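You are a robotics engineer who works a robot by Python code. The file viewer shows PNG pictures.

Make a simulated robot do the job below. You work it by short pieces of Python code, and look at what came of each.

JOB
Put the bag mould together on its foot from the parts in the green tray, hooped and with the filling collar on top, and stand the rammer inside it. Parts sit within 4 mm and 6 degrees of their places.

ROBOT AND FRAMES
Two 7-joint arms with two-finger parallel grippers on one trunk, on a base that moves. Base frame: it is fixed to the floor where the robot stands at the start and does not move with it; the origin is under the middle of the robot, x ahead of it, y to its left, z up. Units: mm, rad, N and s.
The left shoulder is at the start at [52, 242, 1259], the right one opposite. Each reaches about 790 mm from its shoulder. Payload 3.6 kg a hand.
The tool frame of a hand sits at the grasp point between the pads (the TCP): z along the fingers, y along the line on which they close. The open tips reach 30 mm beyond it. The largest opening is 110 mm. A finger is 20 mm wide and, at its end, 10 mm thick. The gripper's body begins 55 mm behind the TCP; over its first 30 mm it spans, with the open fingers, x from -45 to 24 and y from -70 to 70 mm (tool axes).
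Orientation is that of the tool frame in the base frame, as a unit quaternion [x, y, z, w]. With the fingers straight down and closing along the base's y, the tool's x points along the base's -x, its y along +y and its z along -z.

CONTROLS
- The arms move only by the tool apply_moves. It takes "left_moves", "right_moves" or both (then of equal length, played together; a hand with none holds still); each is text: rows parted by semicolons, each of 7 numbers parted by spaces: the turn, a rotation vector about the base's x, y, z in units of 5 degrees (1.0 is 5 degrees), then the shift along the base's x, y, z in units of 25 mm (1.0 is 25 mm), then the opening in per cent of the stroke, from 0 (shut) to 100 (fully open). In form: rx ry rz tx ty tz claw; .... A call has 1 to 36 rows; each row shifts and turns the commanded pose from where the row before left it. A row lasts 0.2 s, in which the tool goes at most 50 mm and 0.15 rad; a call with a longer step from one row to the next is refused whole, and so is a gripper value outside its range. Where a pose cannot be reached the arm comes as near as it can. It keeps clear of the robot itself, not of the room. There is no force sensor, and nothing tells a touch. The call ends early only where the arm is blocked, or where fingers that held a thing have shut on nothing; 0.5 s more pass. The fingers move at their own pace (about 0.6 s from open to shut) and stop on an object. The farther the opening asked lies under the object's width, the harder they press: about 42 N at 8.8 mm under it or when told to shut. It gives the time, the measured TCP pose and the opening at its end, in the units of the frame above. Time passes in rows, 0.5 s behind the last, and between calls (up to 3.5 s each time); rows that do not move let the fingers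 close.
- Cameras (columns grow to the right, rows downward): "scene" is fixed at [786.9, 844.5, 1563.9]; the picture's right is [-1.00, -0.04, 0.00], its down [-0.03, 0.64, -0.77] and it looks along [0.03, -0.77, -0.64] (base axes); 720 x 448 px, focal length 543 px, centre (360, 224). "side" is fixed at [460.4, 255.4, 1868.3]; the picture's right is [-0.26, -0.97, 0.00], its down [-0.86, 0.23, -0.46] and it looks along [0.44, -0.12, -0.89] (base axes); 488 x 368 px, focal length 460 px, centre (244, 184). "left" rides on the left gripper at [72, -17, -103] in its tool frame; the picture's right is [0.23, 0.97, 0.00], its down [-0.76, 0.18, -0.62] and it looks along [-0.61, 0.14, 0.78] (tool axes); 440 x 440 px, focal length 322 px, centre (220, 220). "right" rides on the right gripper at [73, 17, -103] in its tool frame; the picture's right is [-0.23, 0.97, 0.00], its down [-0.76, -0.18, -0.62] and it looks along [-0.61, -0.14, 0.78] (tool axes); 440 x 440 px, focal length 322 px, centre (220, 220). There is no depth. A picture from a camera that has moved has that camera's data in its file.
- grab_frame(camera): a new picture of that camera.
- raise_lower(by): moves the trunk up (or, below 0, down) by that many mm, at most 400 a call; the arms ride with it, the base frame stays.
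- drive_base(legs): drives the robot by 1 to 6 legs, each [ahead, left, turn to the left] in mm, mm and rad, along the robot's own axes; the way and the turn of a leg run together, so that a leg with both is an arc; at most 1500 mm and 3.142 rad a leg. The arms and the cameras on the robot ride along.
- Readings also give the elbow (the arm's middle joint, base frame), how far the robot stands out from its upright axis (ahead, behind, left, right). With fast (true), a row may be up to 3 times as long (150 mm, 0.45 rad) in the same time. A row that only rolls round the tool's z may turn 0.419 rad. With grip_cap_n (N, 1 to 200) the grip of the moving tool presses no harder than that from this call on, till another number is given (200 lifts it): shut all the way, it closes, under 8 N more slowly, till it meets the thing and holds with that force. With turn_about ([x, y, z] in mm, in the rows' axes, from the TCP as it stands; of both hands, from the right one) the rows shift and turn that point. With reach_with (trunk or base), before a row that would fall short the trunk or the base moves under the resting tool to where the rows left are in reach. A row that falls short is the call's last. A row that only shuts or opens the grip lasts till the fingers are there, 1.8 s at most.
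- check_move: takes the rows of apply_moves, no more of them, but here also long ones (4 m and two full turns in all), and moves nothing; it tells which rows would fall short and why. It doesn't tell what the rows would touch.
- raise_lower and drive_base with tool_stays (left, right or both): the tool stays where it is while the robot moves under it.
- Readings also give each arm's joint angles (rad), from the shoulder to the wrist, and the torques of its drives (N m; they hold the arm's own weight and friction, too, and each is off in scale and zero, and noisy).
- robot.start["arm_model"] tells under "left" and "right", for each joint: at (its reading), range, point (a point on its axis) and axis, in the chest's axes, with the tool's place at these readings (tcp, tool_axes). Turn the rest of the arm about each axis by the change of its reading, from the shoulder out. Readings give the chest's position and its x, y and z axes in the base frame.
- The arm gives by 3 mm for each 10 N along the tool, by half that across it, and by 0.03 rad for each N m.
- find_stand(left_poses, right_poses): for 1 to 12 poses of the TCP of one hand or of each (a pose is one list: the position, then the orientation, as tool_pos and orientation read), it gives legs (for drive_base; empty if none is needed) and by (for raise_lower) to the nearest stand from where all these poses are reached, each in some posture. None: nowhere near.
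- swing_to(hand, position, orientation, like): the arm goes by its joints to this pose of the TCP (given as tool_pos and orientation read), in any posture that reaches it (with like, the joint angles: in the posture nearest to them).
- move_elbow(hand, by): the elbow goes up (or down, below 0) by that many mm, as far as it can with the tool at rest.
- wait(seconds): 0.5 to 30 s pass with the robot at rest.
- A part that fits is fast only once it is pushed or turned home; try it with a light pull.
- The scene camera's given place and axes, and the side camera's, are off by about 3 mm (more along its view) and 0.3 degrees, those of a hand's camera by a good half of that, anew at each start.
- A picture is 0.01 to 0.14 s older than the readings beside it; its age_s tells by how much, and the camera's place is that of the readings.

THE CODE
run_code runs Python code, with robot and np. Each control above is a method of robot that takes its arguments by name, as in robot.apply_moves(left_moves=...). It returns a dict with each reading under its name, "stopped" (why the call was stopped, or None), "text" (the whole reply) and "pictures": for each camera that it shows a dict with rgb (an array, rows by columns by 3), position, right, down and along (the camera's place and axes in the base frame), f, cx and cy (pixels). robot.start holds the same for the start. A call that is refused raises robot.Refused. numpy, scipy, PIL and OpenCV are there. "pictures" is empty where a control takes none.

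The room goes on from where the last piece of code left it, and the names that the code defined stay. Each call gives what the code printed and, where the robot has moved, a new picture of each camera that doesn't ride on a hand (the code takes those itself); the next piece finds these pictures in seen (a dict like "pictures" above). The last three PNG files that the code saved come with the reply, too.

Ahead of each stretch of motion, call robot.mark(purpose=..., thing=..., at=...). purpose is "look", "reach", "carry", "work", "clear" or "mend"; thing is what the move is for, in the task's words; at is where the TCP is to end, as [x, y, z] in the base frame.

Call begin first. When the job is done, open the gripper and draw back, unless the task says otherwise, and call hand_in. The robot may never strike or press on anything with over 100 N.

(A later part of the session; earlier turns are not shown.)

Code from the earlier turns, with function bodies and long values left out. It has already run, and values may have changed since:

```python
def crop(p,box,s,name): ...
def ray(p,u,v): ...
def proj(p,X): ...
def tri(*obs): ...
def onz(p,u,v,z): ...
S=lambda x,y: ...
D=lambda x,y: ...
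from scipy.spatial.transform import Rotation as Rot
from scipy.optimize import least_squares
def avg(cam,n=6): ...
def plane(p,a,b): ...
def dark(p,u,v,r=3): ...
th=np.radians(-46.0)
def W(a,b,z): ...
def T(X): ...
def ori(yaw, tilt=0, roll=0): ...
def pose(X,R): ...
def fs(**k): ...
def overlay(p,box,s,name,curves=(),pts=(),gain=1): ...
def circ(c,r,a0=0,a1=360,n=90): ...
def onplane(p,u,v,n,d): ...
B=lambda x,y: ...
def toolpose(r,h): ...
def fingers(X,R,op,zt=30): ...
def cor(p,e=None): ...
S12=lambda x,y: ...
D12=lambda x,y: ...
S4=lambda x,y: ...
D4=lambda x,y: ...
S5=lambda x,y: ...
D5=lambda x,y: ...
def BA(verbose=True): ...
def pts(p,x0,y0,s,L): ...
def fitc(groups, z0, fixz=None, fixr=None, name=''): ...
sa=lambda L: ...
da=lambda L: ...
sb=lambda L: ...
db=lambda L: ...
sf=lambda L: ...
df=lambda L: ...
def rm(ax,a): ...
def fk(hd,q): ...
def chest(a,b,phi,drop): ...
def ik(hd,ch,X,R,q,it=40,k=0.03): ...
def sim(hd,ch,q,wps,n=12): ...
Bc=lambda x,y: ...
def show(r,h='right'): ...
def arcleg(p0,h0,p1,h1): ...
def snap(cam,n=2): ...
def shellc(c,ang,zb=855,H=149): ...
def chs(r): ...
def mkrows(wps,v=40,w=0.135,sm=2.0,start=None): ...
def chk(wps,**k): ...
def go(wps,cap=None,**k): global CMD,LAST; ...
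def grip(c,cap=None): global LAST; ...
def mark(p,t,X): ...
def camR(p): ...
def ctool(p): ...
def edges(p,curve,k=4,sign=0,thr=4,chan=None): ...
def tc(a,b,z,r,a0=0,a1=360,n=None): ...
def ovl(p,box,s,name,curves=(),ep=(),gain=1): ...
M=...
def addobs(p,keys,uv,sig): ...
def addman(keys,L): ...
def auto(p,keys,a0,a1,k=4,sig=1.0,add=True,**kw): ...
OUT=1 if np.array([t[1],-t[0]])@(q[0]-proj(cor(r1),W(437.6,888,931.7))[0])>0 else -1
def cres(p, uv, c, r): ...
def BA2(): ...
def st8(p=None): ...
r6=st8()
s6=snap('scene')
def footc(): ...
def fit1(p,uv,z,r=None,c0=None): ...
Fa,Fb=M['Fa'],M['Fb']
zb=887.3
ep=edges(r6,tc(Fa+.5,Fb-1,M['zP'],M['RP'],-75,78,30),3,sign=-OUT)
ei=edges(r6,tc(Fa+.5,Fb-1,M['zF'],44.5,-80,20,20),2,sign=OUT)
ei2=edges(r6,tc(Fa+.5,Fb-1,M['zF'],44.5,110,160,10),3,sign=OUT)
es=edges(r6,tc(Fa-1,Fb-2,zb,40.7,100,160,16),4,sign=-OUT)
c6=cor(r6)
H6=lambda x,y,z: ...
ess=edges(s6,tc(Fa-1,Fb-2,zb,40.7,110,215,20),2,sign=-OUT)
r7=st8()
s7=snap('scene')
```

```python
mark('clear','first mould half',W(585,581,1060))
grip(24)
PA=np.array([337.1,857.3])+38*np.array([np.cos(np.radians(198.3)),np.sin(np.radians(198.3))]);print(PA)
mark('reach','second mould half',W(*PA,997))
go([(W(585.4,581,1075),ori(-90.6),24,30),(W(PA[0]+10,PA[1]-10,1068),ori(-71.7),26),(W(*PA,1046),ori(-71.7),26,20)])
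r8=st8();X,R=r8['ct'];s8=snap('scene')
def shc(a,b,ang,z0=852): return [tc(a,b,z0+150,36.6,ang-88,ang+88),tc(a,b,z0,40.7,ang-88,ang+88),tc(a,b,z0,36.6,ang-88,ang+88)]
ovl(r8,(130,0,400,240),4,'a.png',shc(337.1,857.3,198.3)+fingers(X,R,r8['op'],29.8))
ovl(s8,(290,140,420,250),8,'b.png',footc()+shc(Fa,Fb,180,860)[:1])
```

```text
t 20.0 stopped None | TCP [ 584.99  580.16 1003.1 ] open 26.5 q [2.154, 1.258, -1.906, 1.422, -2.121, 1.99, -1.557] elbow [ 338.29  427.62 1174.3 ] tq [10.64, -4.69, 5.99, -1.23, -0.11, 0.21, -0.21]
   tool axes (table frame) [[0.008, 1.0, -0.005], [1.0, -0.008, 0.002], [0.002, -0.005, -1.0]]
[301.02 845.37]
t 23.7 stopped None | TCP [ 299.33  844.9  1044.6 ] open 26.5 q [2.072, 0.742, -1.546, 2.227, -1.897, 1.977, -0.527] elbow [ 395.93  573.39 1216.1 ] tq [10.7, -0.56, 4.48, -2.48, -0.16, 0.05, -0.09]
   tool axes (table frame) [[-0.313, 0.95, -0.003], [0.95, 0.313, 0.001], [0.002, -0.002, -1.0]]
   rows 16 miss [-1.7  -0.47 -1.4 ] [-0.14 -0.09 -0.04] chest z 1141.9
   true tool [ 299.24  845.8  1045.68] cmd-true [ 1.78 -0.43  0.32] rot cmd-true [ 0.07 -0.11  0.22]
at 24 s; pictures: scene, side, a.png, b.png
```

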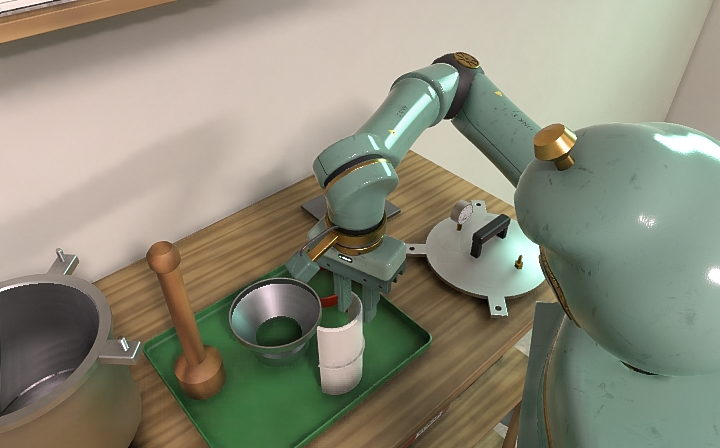

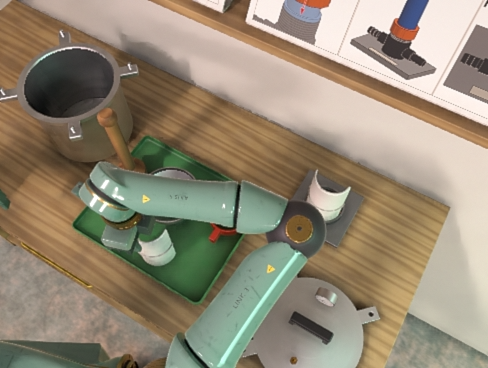

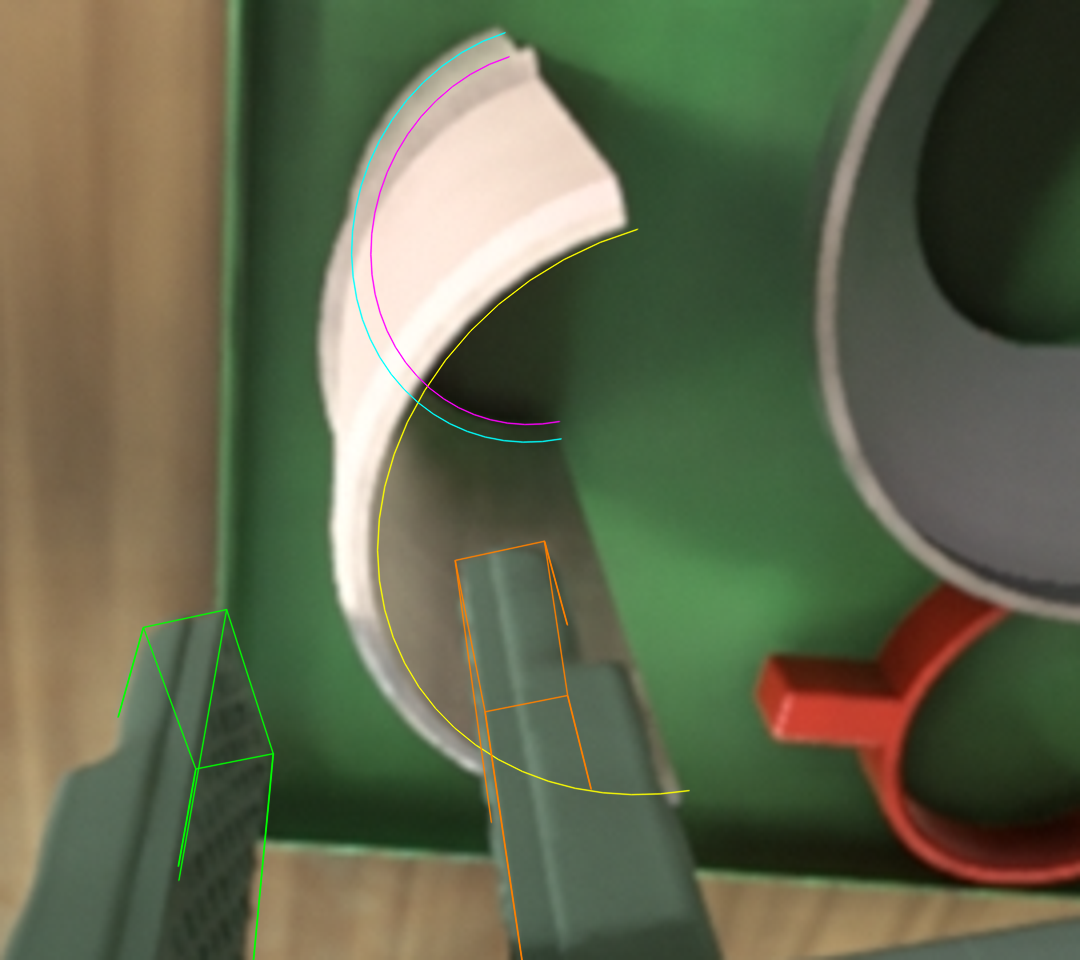

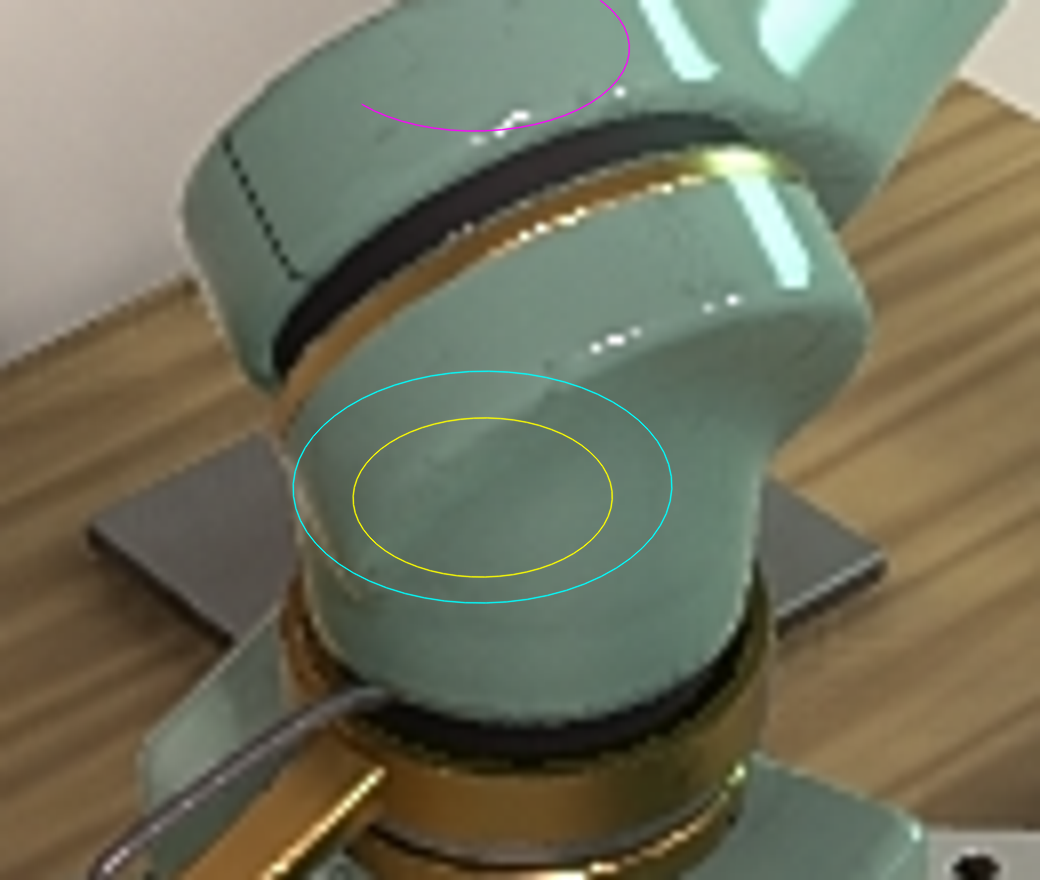

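```python
PA2=PA+[0.7,-0.4]
wA=[(W(*PA2,1098),ori(-71.7),0,35),(W(400,775,1095),ori(-135),0),(W(500,730,1052),ori(-190),0),(W(670,700,1042),ori(-270.5),0),(W(670,581,1036),ori(-270.5),0,28)]
chk([(W(*PA2,1098),ori(-71.7),26,35)]+wA[1:],w=0.145)
go([(W(*PA2,997),ori(-71.7),26,25)],sm=1.5)
grip(0)
r9=st8()
ovl(r9,(100,0,400,300),4,'a.png',shc(337.1,857.3,198.3))
p=chk(wA,w=0.145)
```

```text
32 rows: every row is in reach
t 24.9 stopped None | TCP [300.61 844.36 996.8 ] open 26.5 q [1.97, 0.754, -1.606, 2.274, -1.993, 1.892, -0.461] elbow [ 402.29  573.93 1186.8 ] tq [10.92, 0.96, 4.97, -1.28, -0.14, 0.07, -0.03]
   tool axes (table frame) [[-0.313, 0.95, -0.002], [0.95, 0.313, -0.001], [-0.0, -0.002, -1.0]]
   rows 4 miss [-1.11 -0.61 -0.2 ] [-0.11  0.03 -0.04] chest z 1141.9
t 25.4 stopped None | TCP [299.82 844.98 997.1 ] open 4.5 q [1.97, 0.754, -1.606, 2.271, -1.991, 1.892, -0.464] elbow [ 402.29  573.93 1186.8 ] tq [11.15, -0.43, 5.44, -1.84, -0.08, 0.07, -0.14]
   tool axes (table frame) [[-0.311, 0.95, -0.002], [0.95, 0.311, -0.001], [-0.0, -0.002, -1.0]]
   true tool [299.67 844.33 997.27] cmd-true [ 2.05  0.64 -0.27] rot cmd-true [ 0.07 -0.14  0.15]
34 rows: every row is in reach
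at 25 s; pictures: scene, side, a.png
```

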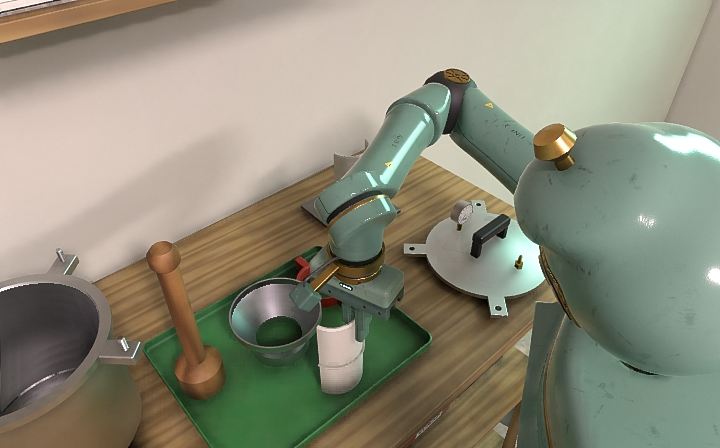

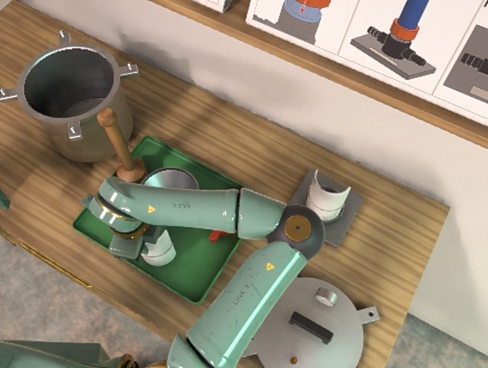

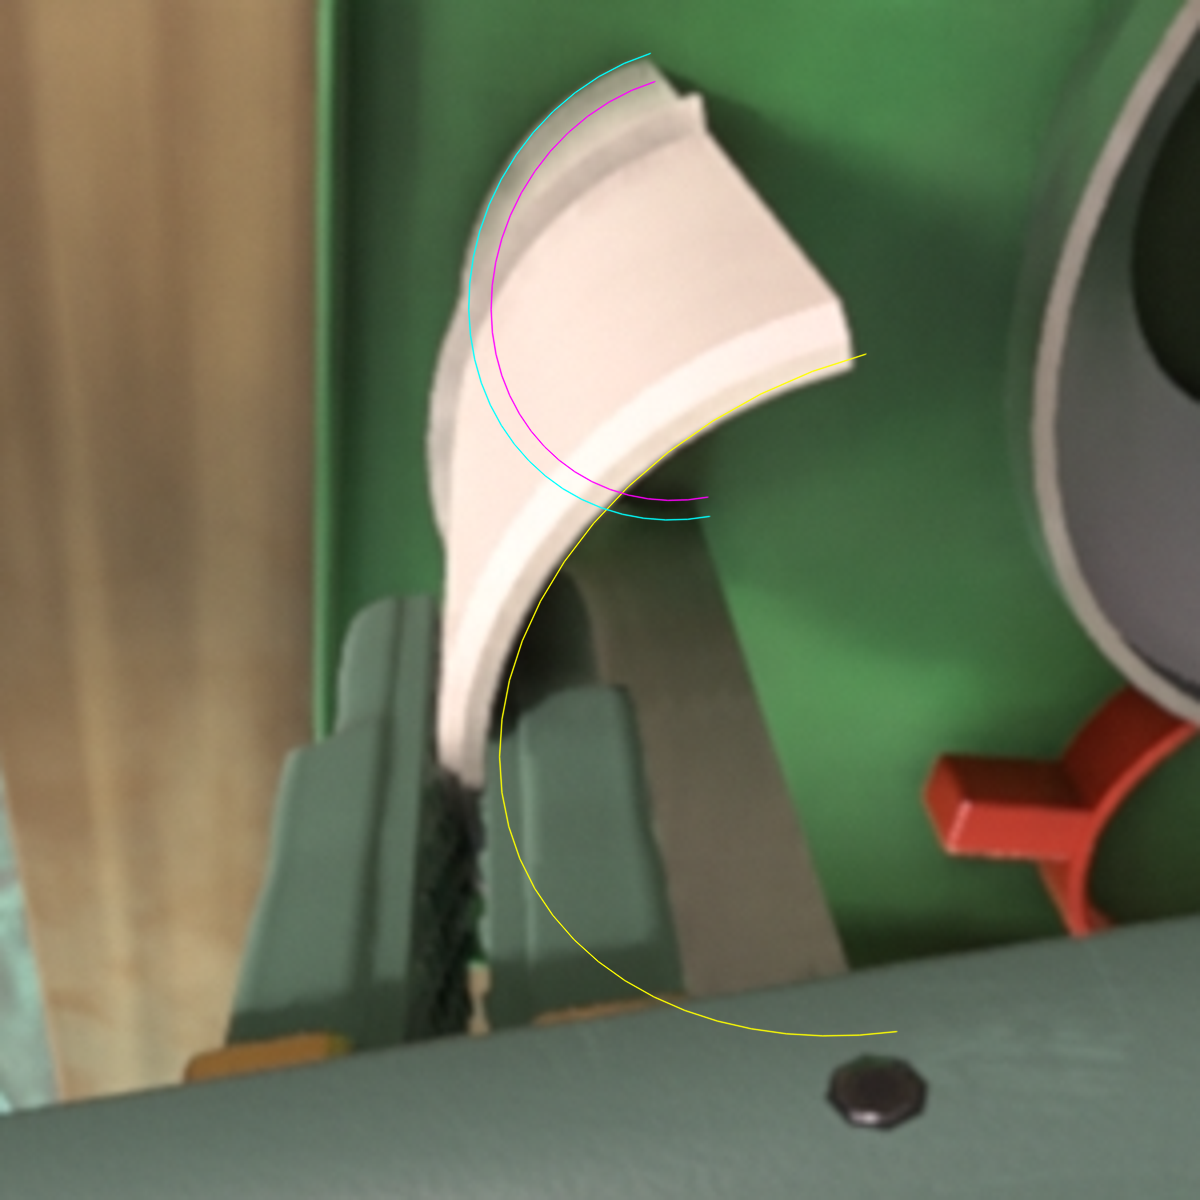

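```python
wA=[(W(*PA2,1098),ori(-71.7),0,35),(W(400,775,1095),ori(-135),0),(W(500,730,1052),ori(-190),0),(W(673,700,1042),ori(-270.8),0),(W(673,582,1036),ori(-270.8),0,28),(W(668,581,1033),ori(-270.8),0,6)]
mark('carry','second mould half',W(662,580,1005))
if go(wA,w=0.145):
    r10=st8();s10=snap('scene')
    ovl(r10,(130,0,400,240),5,'a.png',footc())
    ovl(s10,(290,80,420,250),7,'b.png',footc())
```

```text
t 32.7 stopped None | TCP [ 667.59  580.75 1032.9 ] open 4.5 q [1.946, 0.941, -1.602, 0.754, -2.33, 2.152, 1.162] elbow [ 387.8   516.88 1179.3 ] tq [14.53, -2.11, 4.05, -0.87, -0.04, 0.2, -0.09]
   tool axes (table frame) [[-0.013, -1.0, -0.001], [-1.0, 0.012, 0.002], [-0.002, 0.001, -1.0]]
   rows 35 miss [-0.41 -0.25 -0.1 ] [0.04 0.11 0.08] chest z 1144.1
   true tool [ 667.11  582.62 1033.56] cmd-true [ 0.89 -1.62 -0.56] rot cmd-true [ 0.1  -0.05 -0.24]
at 33 s; pictures: scene, side, a.png, b.png
```

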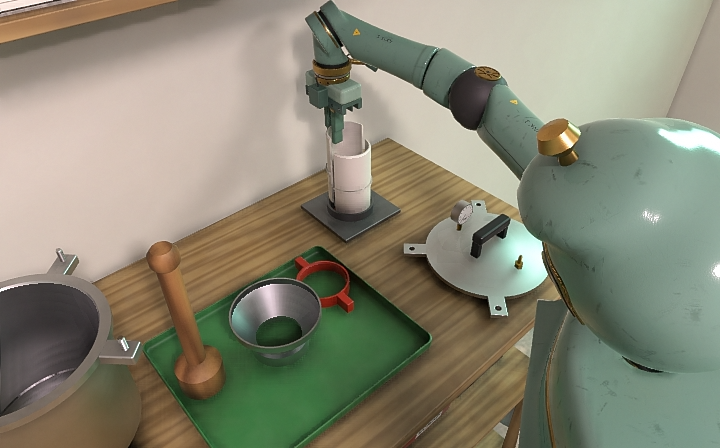

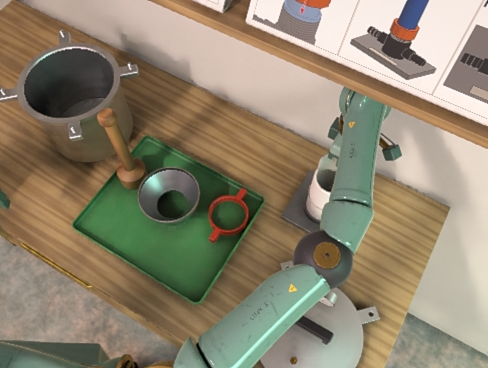

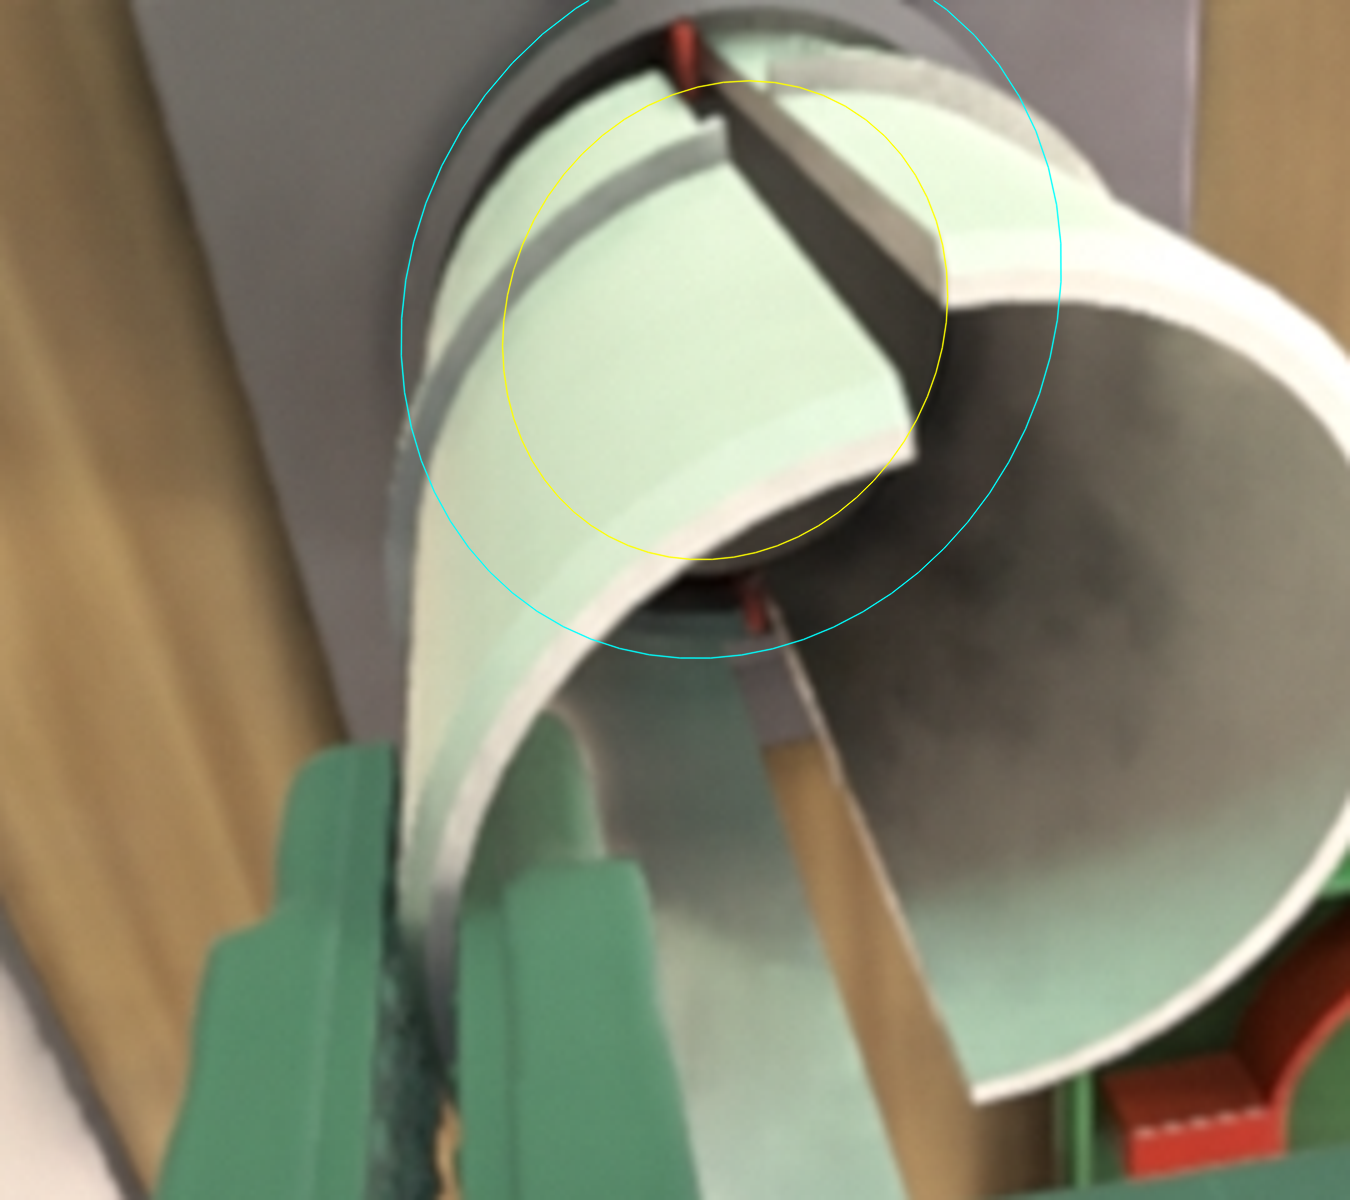

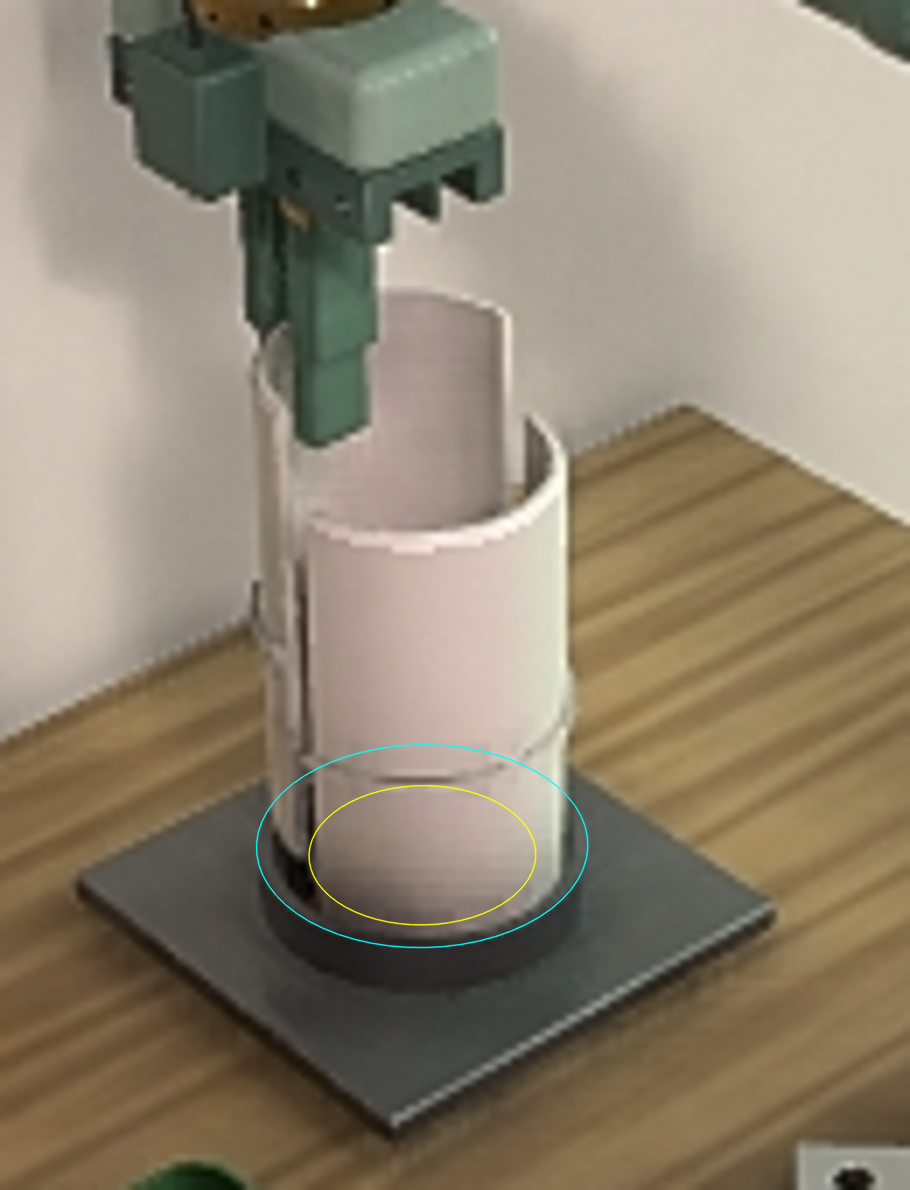

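```python
c10=cor(r10);H=lambda x,y,z:T(onz(c10,130+x/5,y/5,z));zb=888
print('keys',H(684,57,876),H(752,604,876),'shell out',H(661,70,zb),'in',H(729,636,zb),'top in',H(917,457,zb+150))
print('near shell top corners',H(948,309,1010.3),H(971,1088,1010.3))
es=edges(r10,tc(Fa+5,Fb+2,zb,40.7,-80,-25,16),4,sign=-OUT);print('shell',fit1(r10,es,zb,40.7))
ei=edges(r10,tc(Fa,Fb+1.5,M['zF'],44.33,-115,-40,20),2,sign=OUT);print('ring',fit1(r10,ei,M['zF'],44.33))
en=edges(r10,tc(Fa,Fb+1.5,1010.3,36.6,97,263,30),6,sign=OUT);print('near top',fit1(r10,en,1010.3),fit1(r10,en,1009))
```

```text
keys [624.06 542.42 876.  ] [624.34 621.59 876.  ] shell out [628.4  541.71 888.  ] in [629.77 620.95 888.  ] top in [ 629.37  546.58 1038.  ]
near shell top corners [ 620.86  546.31 1010.3 ] [ 622.07  620.13 1010.3 ]
shell (array([628.56, 582.4 ]), 0.06, 16)
ring (array([624.3 , 582.19]), 0.13, 13)
near top (array([623.04, 583.05,  36.78]), 0.1, 30) (array([622.77, 583.78,  37.16]), 0.1, 30)
at 33 s; pictures: none, as the robot has not moved
```

```python
mark('carry','second mould half',W(664,581,1004))
go([(W(664.4,581.1,1027),ori(-270.2),0,6),(W(664.4,581.1,1002.5),ori(-270.2),0,7)],sm=1)
r11=st8();s11=snap('scene')
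ovl(r11,(130,0,440,300),3.6,'a.png',footc())
ovl(s11,(290,110,420,250),8,'b.png',[tc(Fa,Fb,1010,36.6)])
```

```text
t 34.2 stopped None | TCP [ 660.66  580.34 1004.9 ] open 4.5 q [1.871, 0.983, -1.562, 0.834, -2.3, 2.082, 1.234] elbow [ 383.33  505.49 1162.6 ] tq [11.19, -2.26, 3.25, -0.28, 0.31, 0.46, -0.23]
   tool axes (table frame) [[-0.004, -1.0, -0.0], [-1.0, 0.004, 0.0], [0.0, 0.0, -1.0]]
   rows 6 miss [-3.74 -0.76  2.4 ] [ 0.    0.   -0.01] chest z 1143.4
   true tool [ 663.39  582.03 1006.27] cmd-true [ 1.01 -0.93 -3.77] rot cmd-true [0.14 0.14 0.06]
at 34 s; pictures: scene, side, a.png, b.png
```

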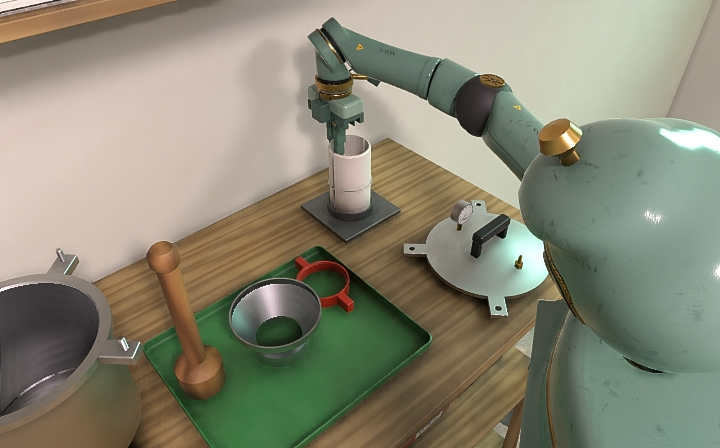

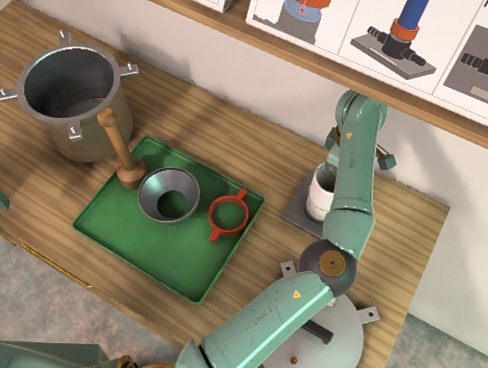

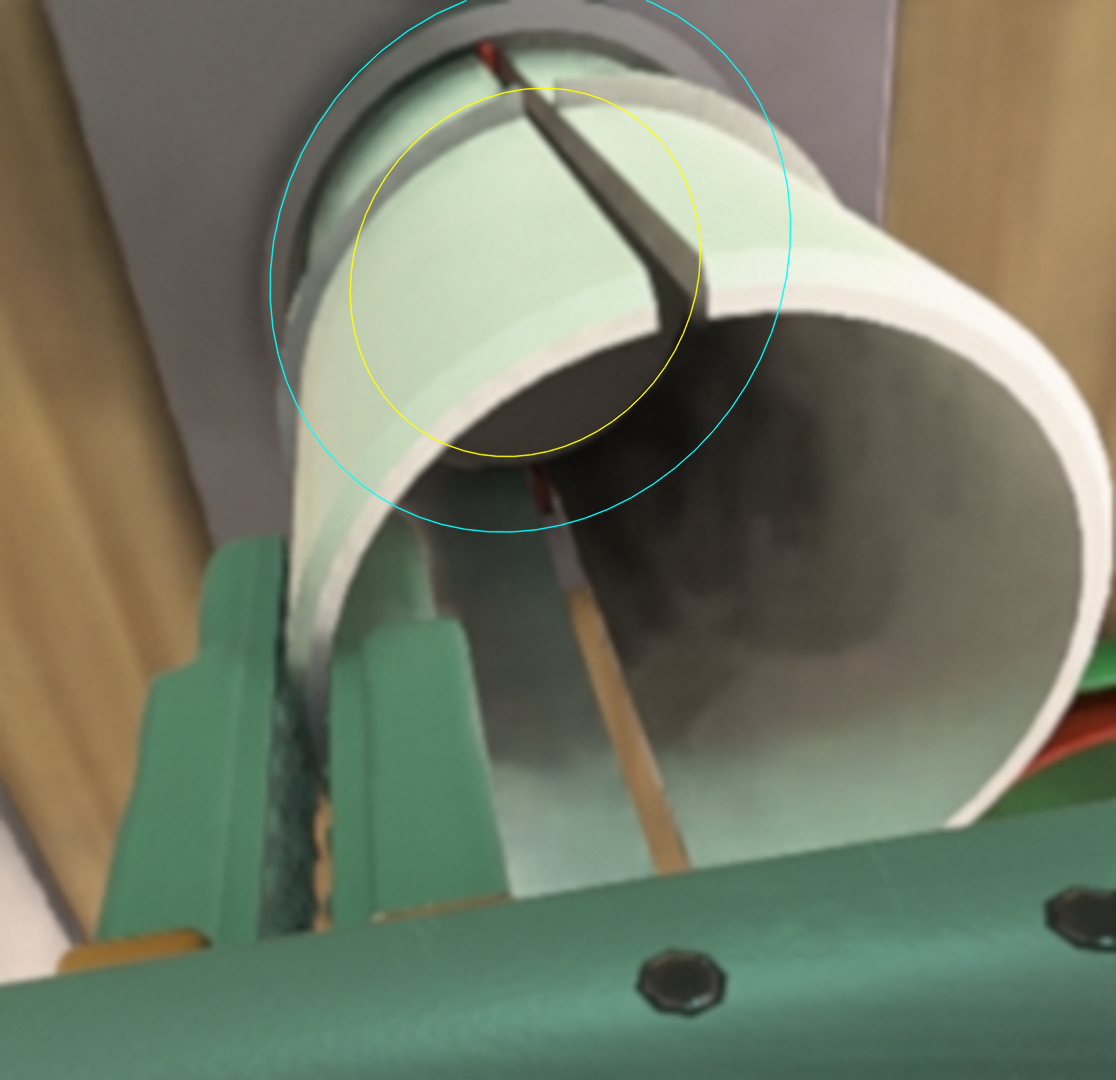

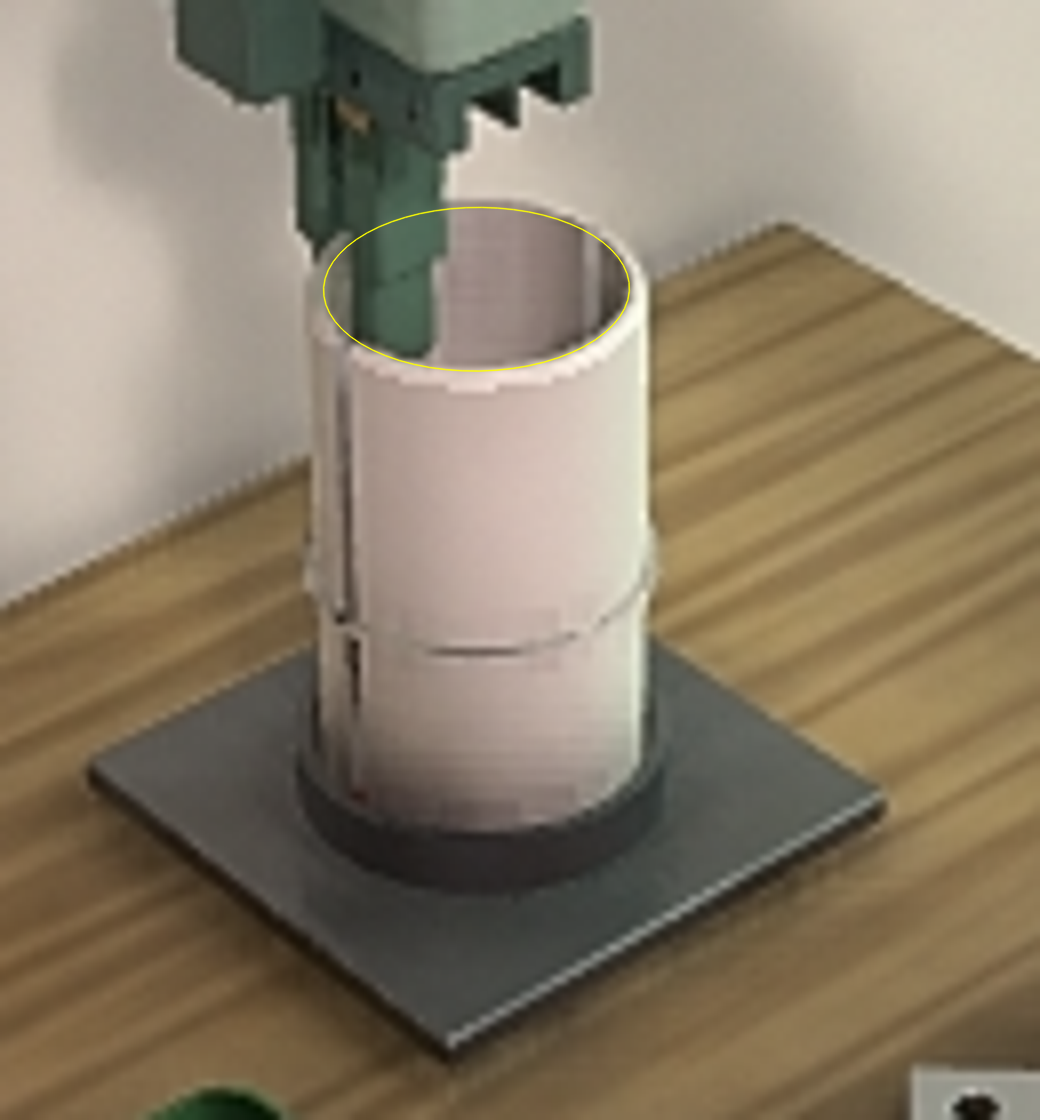

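```python
mark('clear','second mould half',W(663,581,1065))
grip(22)
mark('reach','hoop',W(425,761,886))
go([(W(663.5,581,1068),ori(-270.2),22,28),(W(560,660,1062),ori(-232),30),(W(430,758,975),ori(-182),36),(W(426,761,925),ori(-179.2),36,25)])
r12=st8();X,R=r12['ct'];s12=snap('scene');d12=snap('side')
def hoopc(a,b,z,yaw=0,h=21):
    Rz=Rot.from_euler('z',th+np.radians(yaw));c=W(a,b,z)
    return [tc(a,b,z,47.5),tc(a,b,z,42),tc(a,b,z-h,42),c+Rz.apply([[-47,6.5,0],[-75.5,6.5,0],[-75.5,-6.5,0],[-47,-6.5,0]]),c+Rz.apply([[47,6.5,0],[75.5,6.5,0],[75.5,-6.5,0],[47,-6.5,0]])]
ovl(r12,(60,0,440,300),3.6,'a.png',hoopc(487.1,762.2,873.8,0.8)+fingers(X,R,r12['op'],29.8))
ovl(d12,(280,150,380,250),9,'b.png',[tc(Fa,Fb,1010,36.6)])
```

```text
t 34.9 stopped None | TCP [ 662.48  581.37 1002.2 ] open 24.4 q [1.868, 0.983, -1.56, 0.834, -2.299, 2.079, 1.237] elbow [ 385.09  505.59 1161.  ] tq [13.29, -0.16, 4.37, -0.19, -0.03, 0.15, -0.03]
   tool axes (table frame) [[-0.004, -1.0, 0.002], [-1.0, 0.004, 0.001], [-0.001, -0.002, -1.0]]
t 38.8 stopped None | TCP [424.05 761.29 924.  ] open 39.5 q [1.703, 1.086, -1.588, 2.063, -2.213, 1.847, 0.897] elbow [ 373.5   476.75 1128.9 ] tq [10.57, 1.21, 5.36, -0.41, -0.05, 0.09, -0.09]
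   tool axes (table frame) [[1.0, 0.014, 0.003], [0.014, -1.0, 0.001], [0.003, -0.001, -1.0]]
   rows 18 miss [-1.95  0.29 -1.  ] [-0.06 -0.15  0.02] chest z 1143.5
   true tool [423.74 763.52 925.08] cmd-true [ 2.26 -2.52 -0.08] rot cmd-true [0.   0.1  0.01]
at 39 s; pictures: scene, side, a.png, b.png
```

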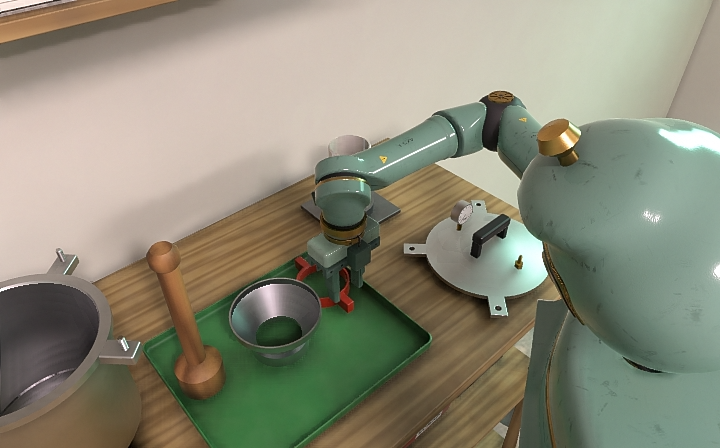

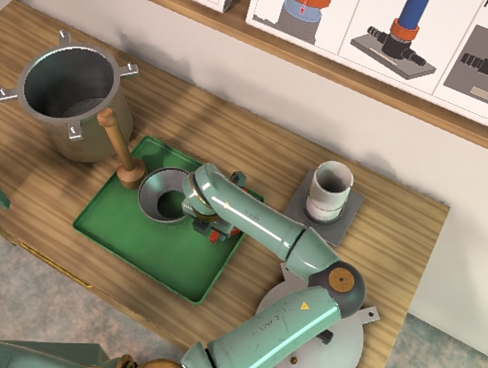

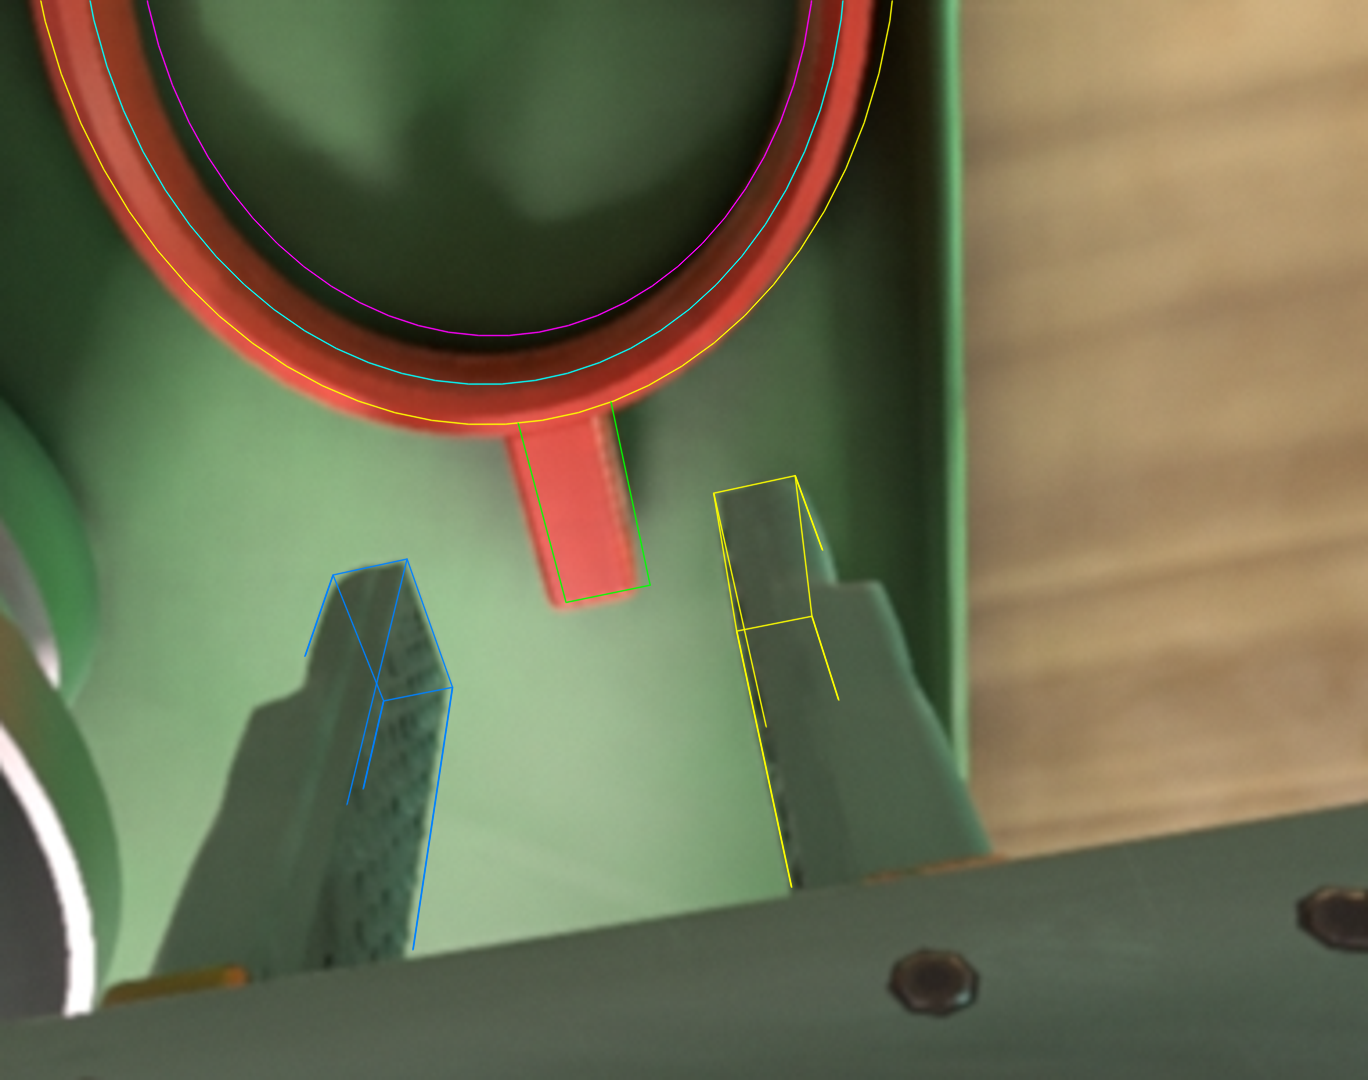

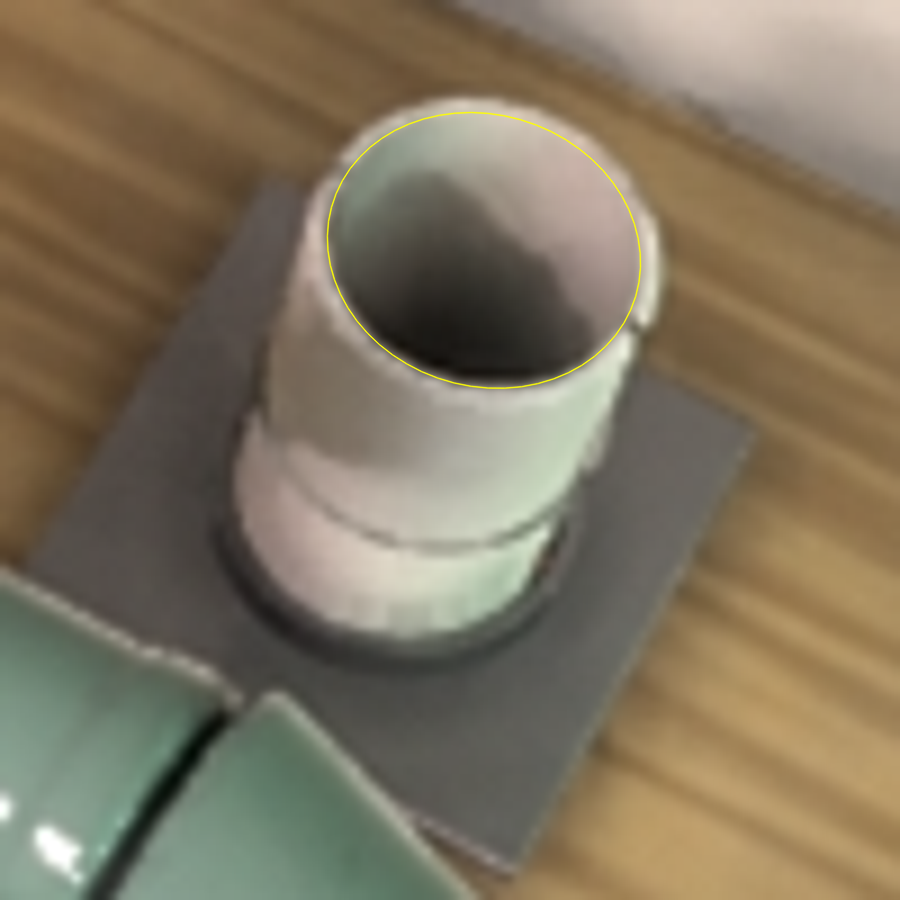

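```python
# bead: points of the near edge in r6, on cylinders about the shell axis
def oncyl(p,u,v,c,r):
    o,d=ray(cor(p),u,v);o2=(o-c)[:2];d2=d[:2];A=d2@d2;B_=o2@d2;C_=o2@o2-r*r;t=(-B_-np.sqrt(B_*B_-A*C_))/A;return T(o+t*d)
for r_ in (43.5,44,44.5,45): print(r_,oncyl(r6,130+720/5,125/5,W(621.6,577.8,0),r_)-[0,0,887.3],oncyl(r6,130+727/5,172/5,W(621.6,577.8,0),r_)-[0,0,887.3])
RED=np.array([1,-1,0])/1.41
eo=np.vstack([edges(r12,tc(485.8,764.1,873.8,47.5,a0,a1,16),4,sign=-OUT,chan=RED) for a0,a1 in[(90,165),(195,262)]])
eb=edges(r12,tc(485.8,764.1,853,42.5,95,262,30),4,sign=OUT,chan=RED,thr=2)
print(fit1(r12,eo,873.8,None,(486,764)),fit1(r12,eb,853,None,(486,764)),fit1(r12,eb,856,None,(486,764)))
go([(W(426,760.8,886.5),ori(-179.2),34,22)],sm=1.5)
grip(0)
r13=st8();X,R=r13['ct']
ovl(r13,(0,0,440,300),3.2,'a.png',hoopc(486.5,762.7,873.8,0.8))
```

```text
43.5 [621.82 621.3   61.08] [619.36 621.24  84.46]
44 [621.47 621.8   64.22] [619.06 621.73  87.12]
44.5 [621.12 622.3   67.35] [618.76 622.21  89.77]
45 [620.77 622.79  70.46] [618.47 622.69  92.42]
(array([485.37, 764.21,  47.1 ]), 0.16, 31) (array([485.03, 764.43,  42.11]), 0.12, 29) (array([485.21, 764.15,  41.39]), 0.12, 29)
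t 40.1 stopped None | TCP [424.51 759.6  886.3 ] open 39.5 q [1.667, 1.08, -1.656, 2.053, -2.225, 1.735, 0.951] elbow [ 372.78  477.87 1117.3 ] tq [10.91, 1.12, 5.17, -0.15, 0.02, 0.12, -0.17]
   tool axes (table frame) [[1.0, 0.013, 0.002], [0.012, -1.0, 0.004], [0.002, -0.004, -1.0]]
   rows 4 miss [-1.49 -1.2  -0.2 ] [-0.21 -0.09 -0.08] chest z 1140.8
t 40.7 stopped None | TCP [423.41 761.63 886.6 ] open 13.1 q [1.667, 1.08, -1.655, 2.054, -2.227, 1.735, 0.955] elbow [ 372.78  477.87 1117.3 ] tq [10.32, 1.4, 5.56, -0.78, -0.04, -0.01, -0.09]
   tool axes (table frame) [[1.0, 0.013, 0.003], [0.012, -1.0, 0.003], [0.003, -0.003, -1.0]]
   true tool [423.19 760.88 887.05] cmd-true [ 2.81 -0.08 -0.55] rot cmd-true [0.02 0.27 0.03]
at 41 s; pictures: scene, side, a.png
```

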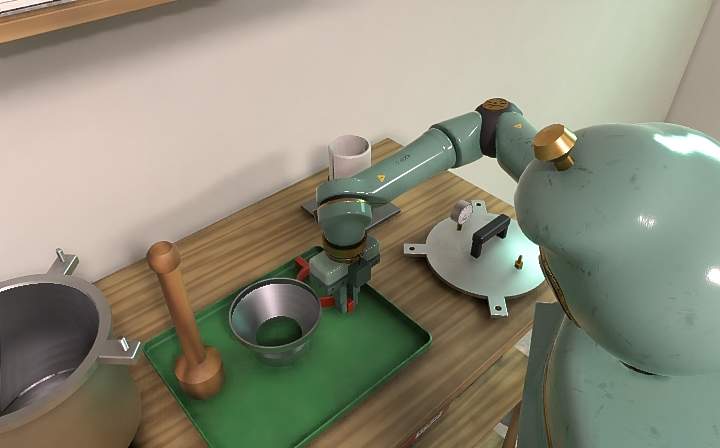

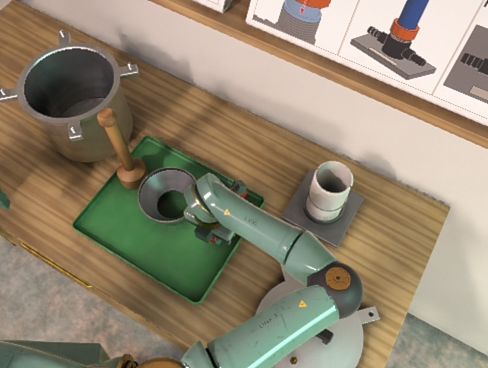

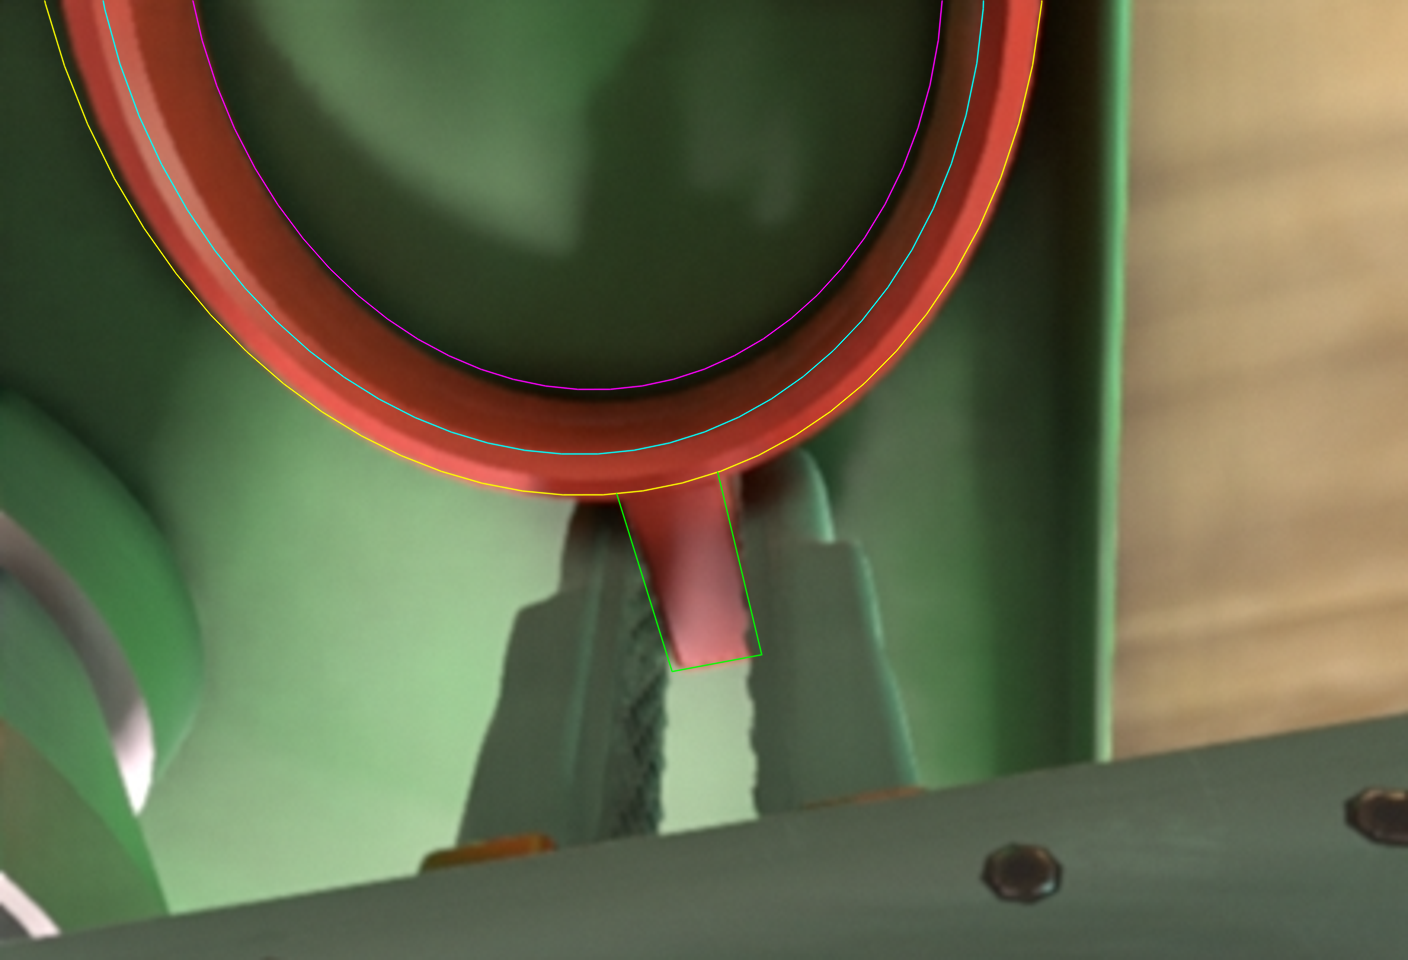

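```python
mark('carry','hoop',W(562,579.6,969))
if go([(W(426,760.8,945),ori(-179.2),0,30),(W(490,695,1064),ori(-179.2),0),(W(563.5,579.6,1061),ori(-179.2),0,35),(W(563.5,579.6,1052),ori(-179.2),0,8)]):
    r14=st8();X,R=r14['ct'];s14=snap('scene');d14=snap('side')
    hc=T(X+R.apply([62.3,0,13]));print(hc)
    ovl(r14,(0,0,440,300),3.2,'a.png',hoopc(*hc,0.8)[:1]+[tc(Fa,Fb,1010,36.6)])
    ovl(s14,(300,95,400,185),12,'b.png',hoopc(*hc,0.8)[:1]+hoopc(*hc,0.8)[3:]+[tc(hc[0],hc[1],hc[2]-21,47.3,60,230)])
```

```text
t 43.7 stopped None | TCP [ 560.75  579.66 1051.5 ] open 13.1 q [2.164, 1.3, -1.74, 1.499, -2.292, 2.253, -0.108] elbow [ 331.16  415.05 1174.3 ] tq [10.35, -6.0, 5.99, -1.07, -0.14, 0.05, -0.02]
   tool axes (table frame) [[1.0, 0.014, -0.001], [0.014, -1.0, 0.003], [-0.001, -0.003, -1.0]]
   rows 13 miss [-2.75  0.06 -0.5 ] [-0.15  0.06  0.02] chest z 1140.8
   true tool [ 561.55  580.64 1051.37] cmd-true [ 1.95 -1.04  0.63] rot cmd-true [0.   0.1  0.07]
[ 623.87  581.43 1038.48]
at 44 s; pictures: scene, side, a.png, b.png
```

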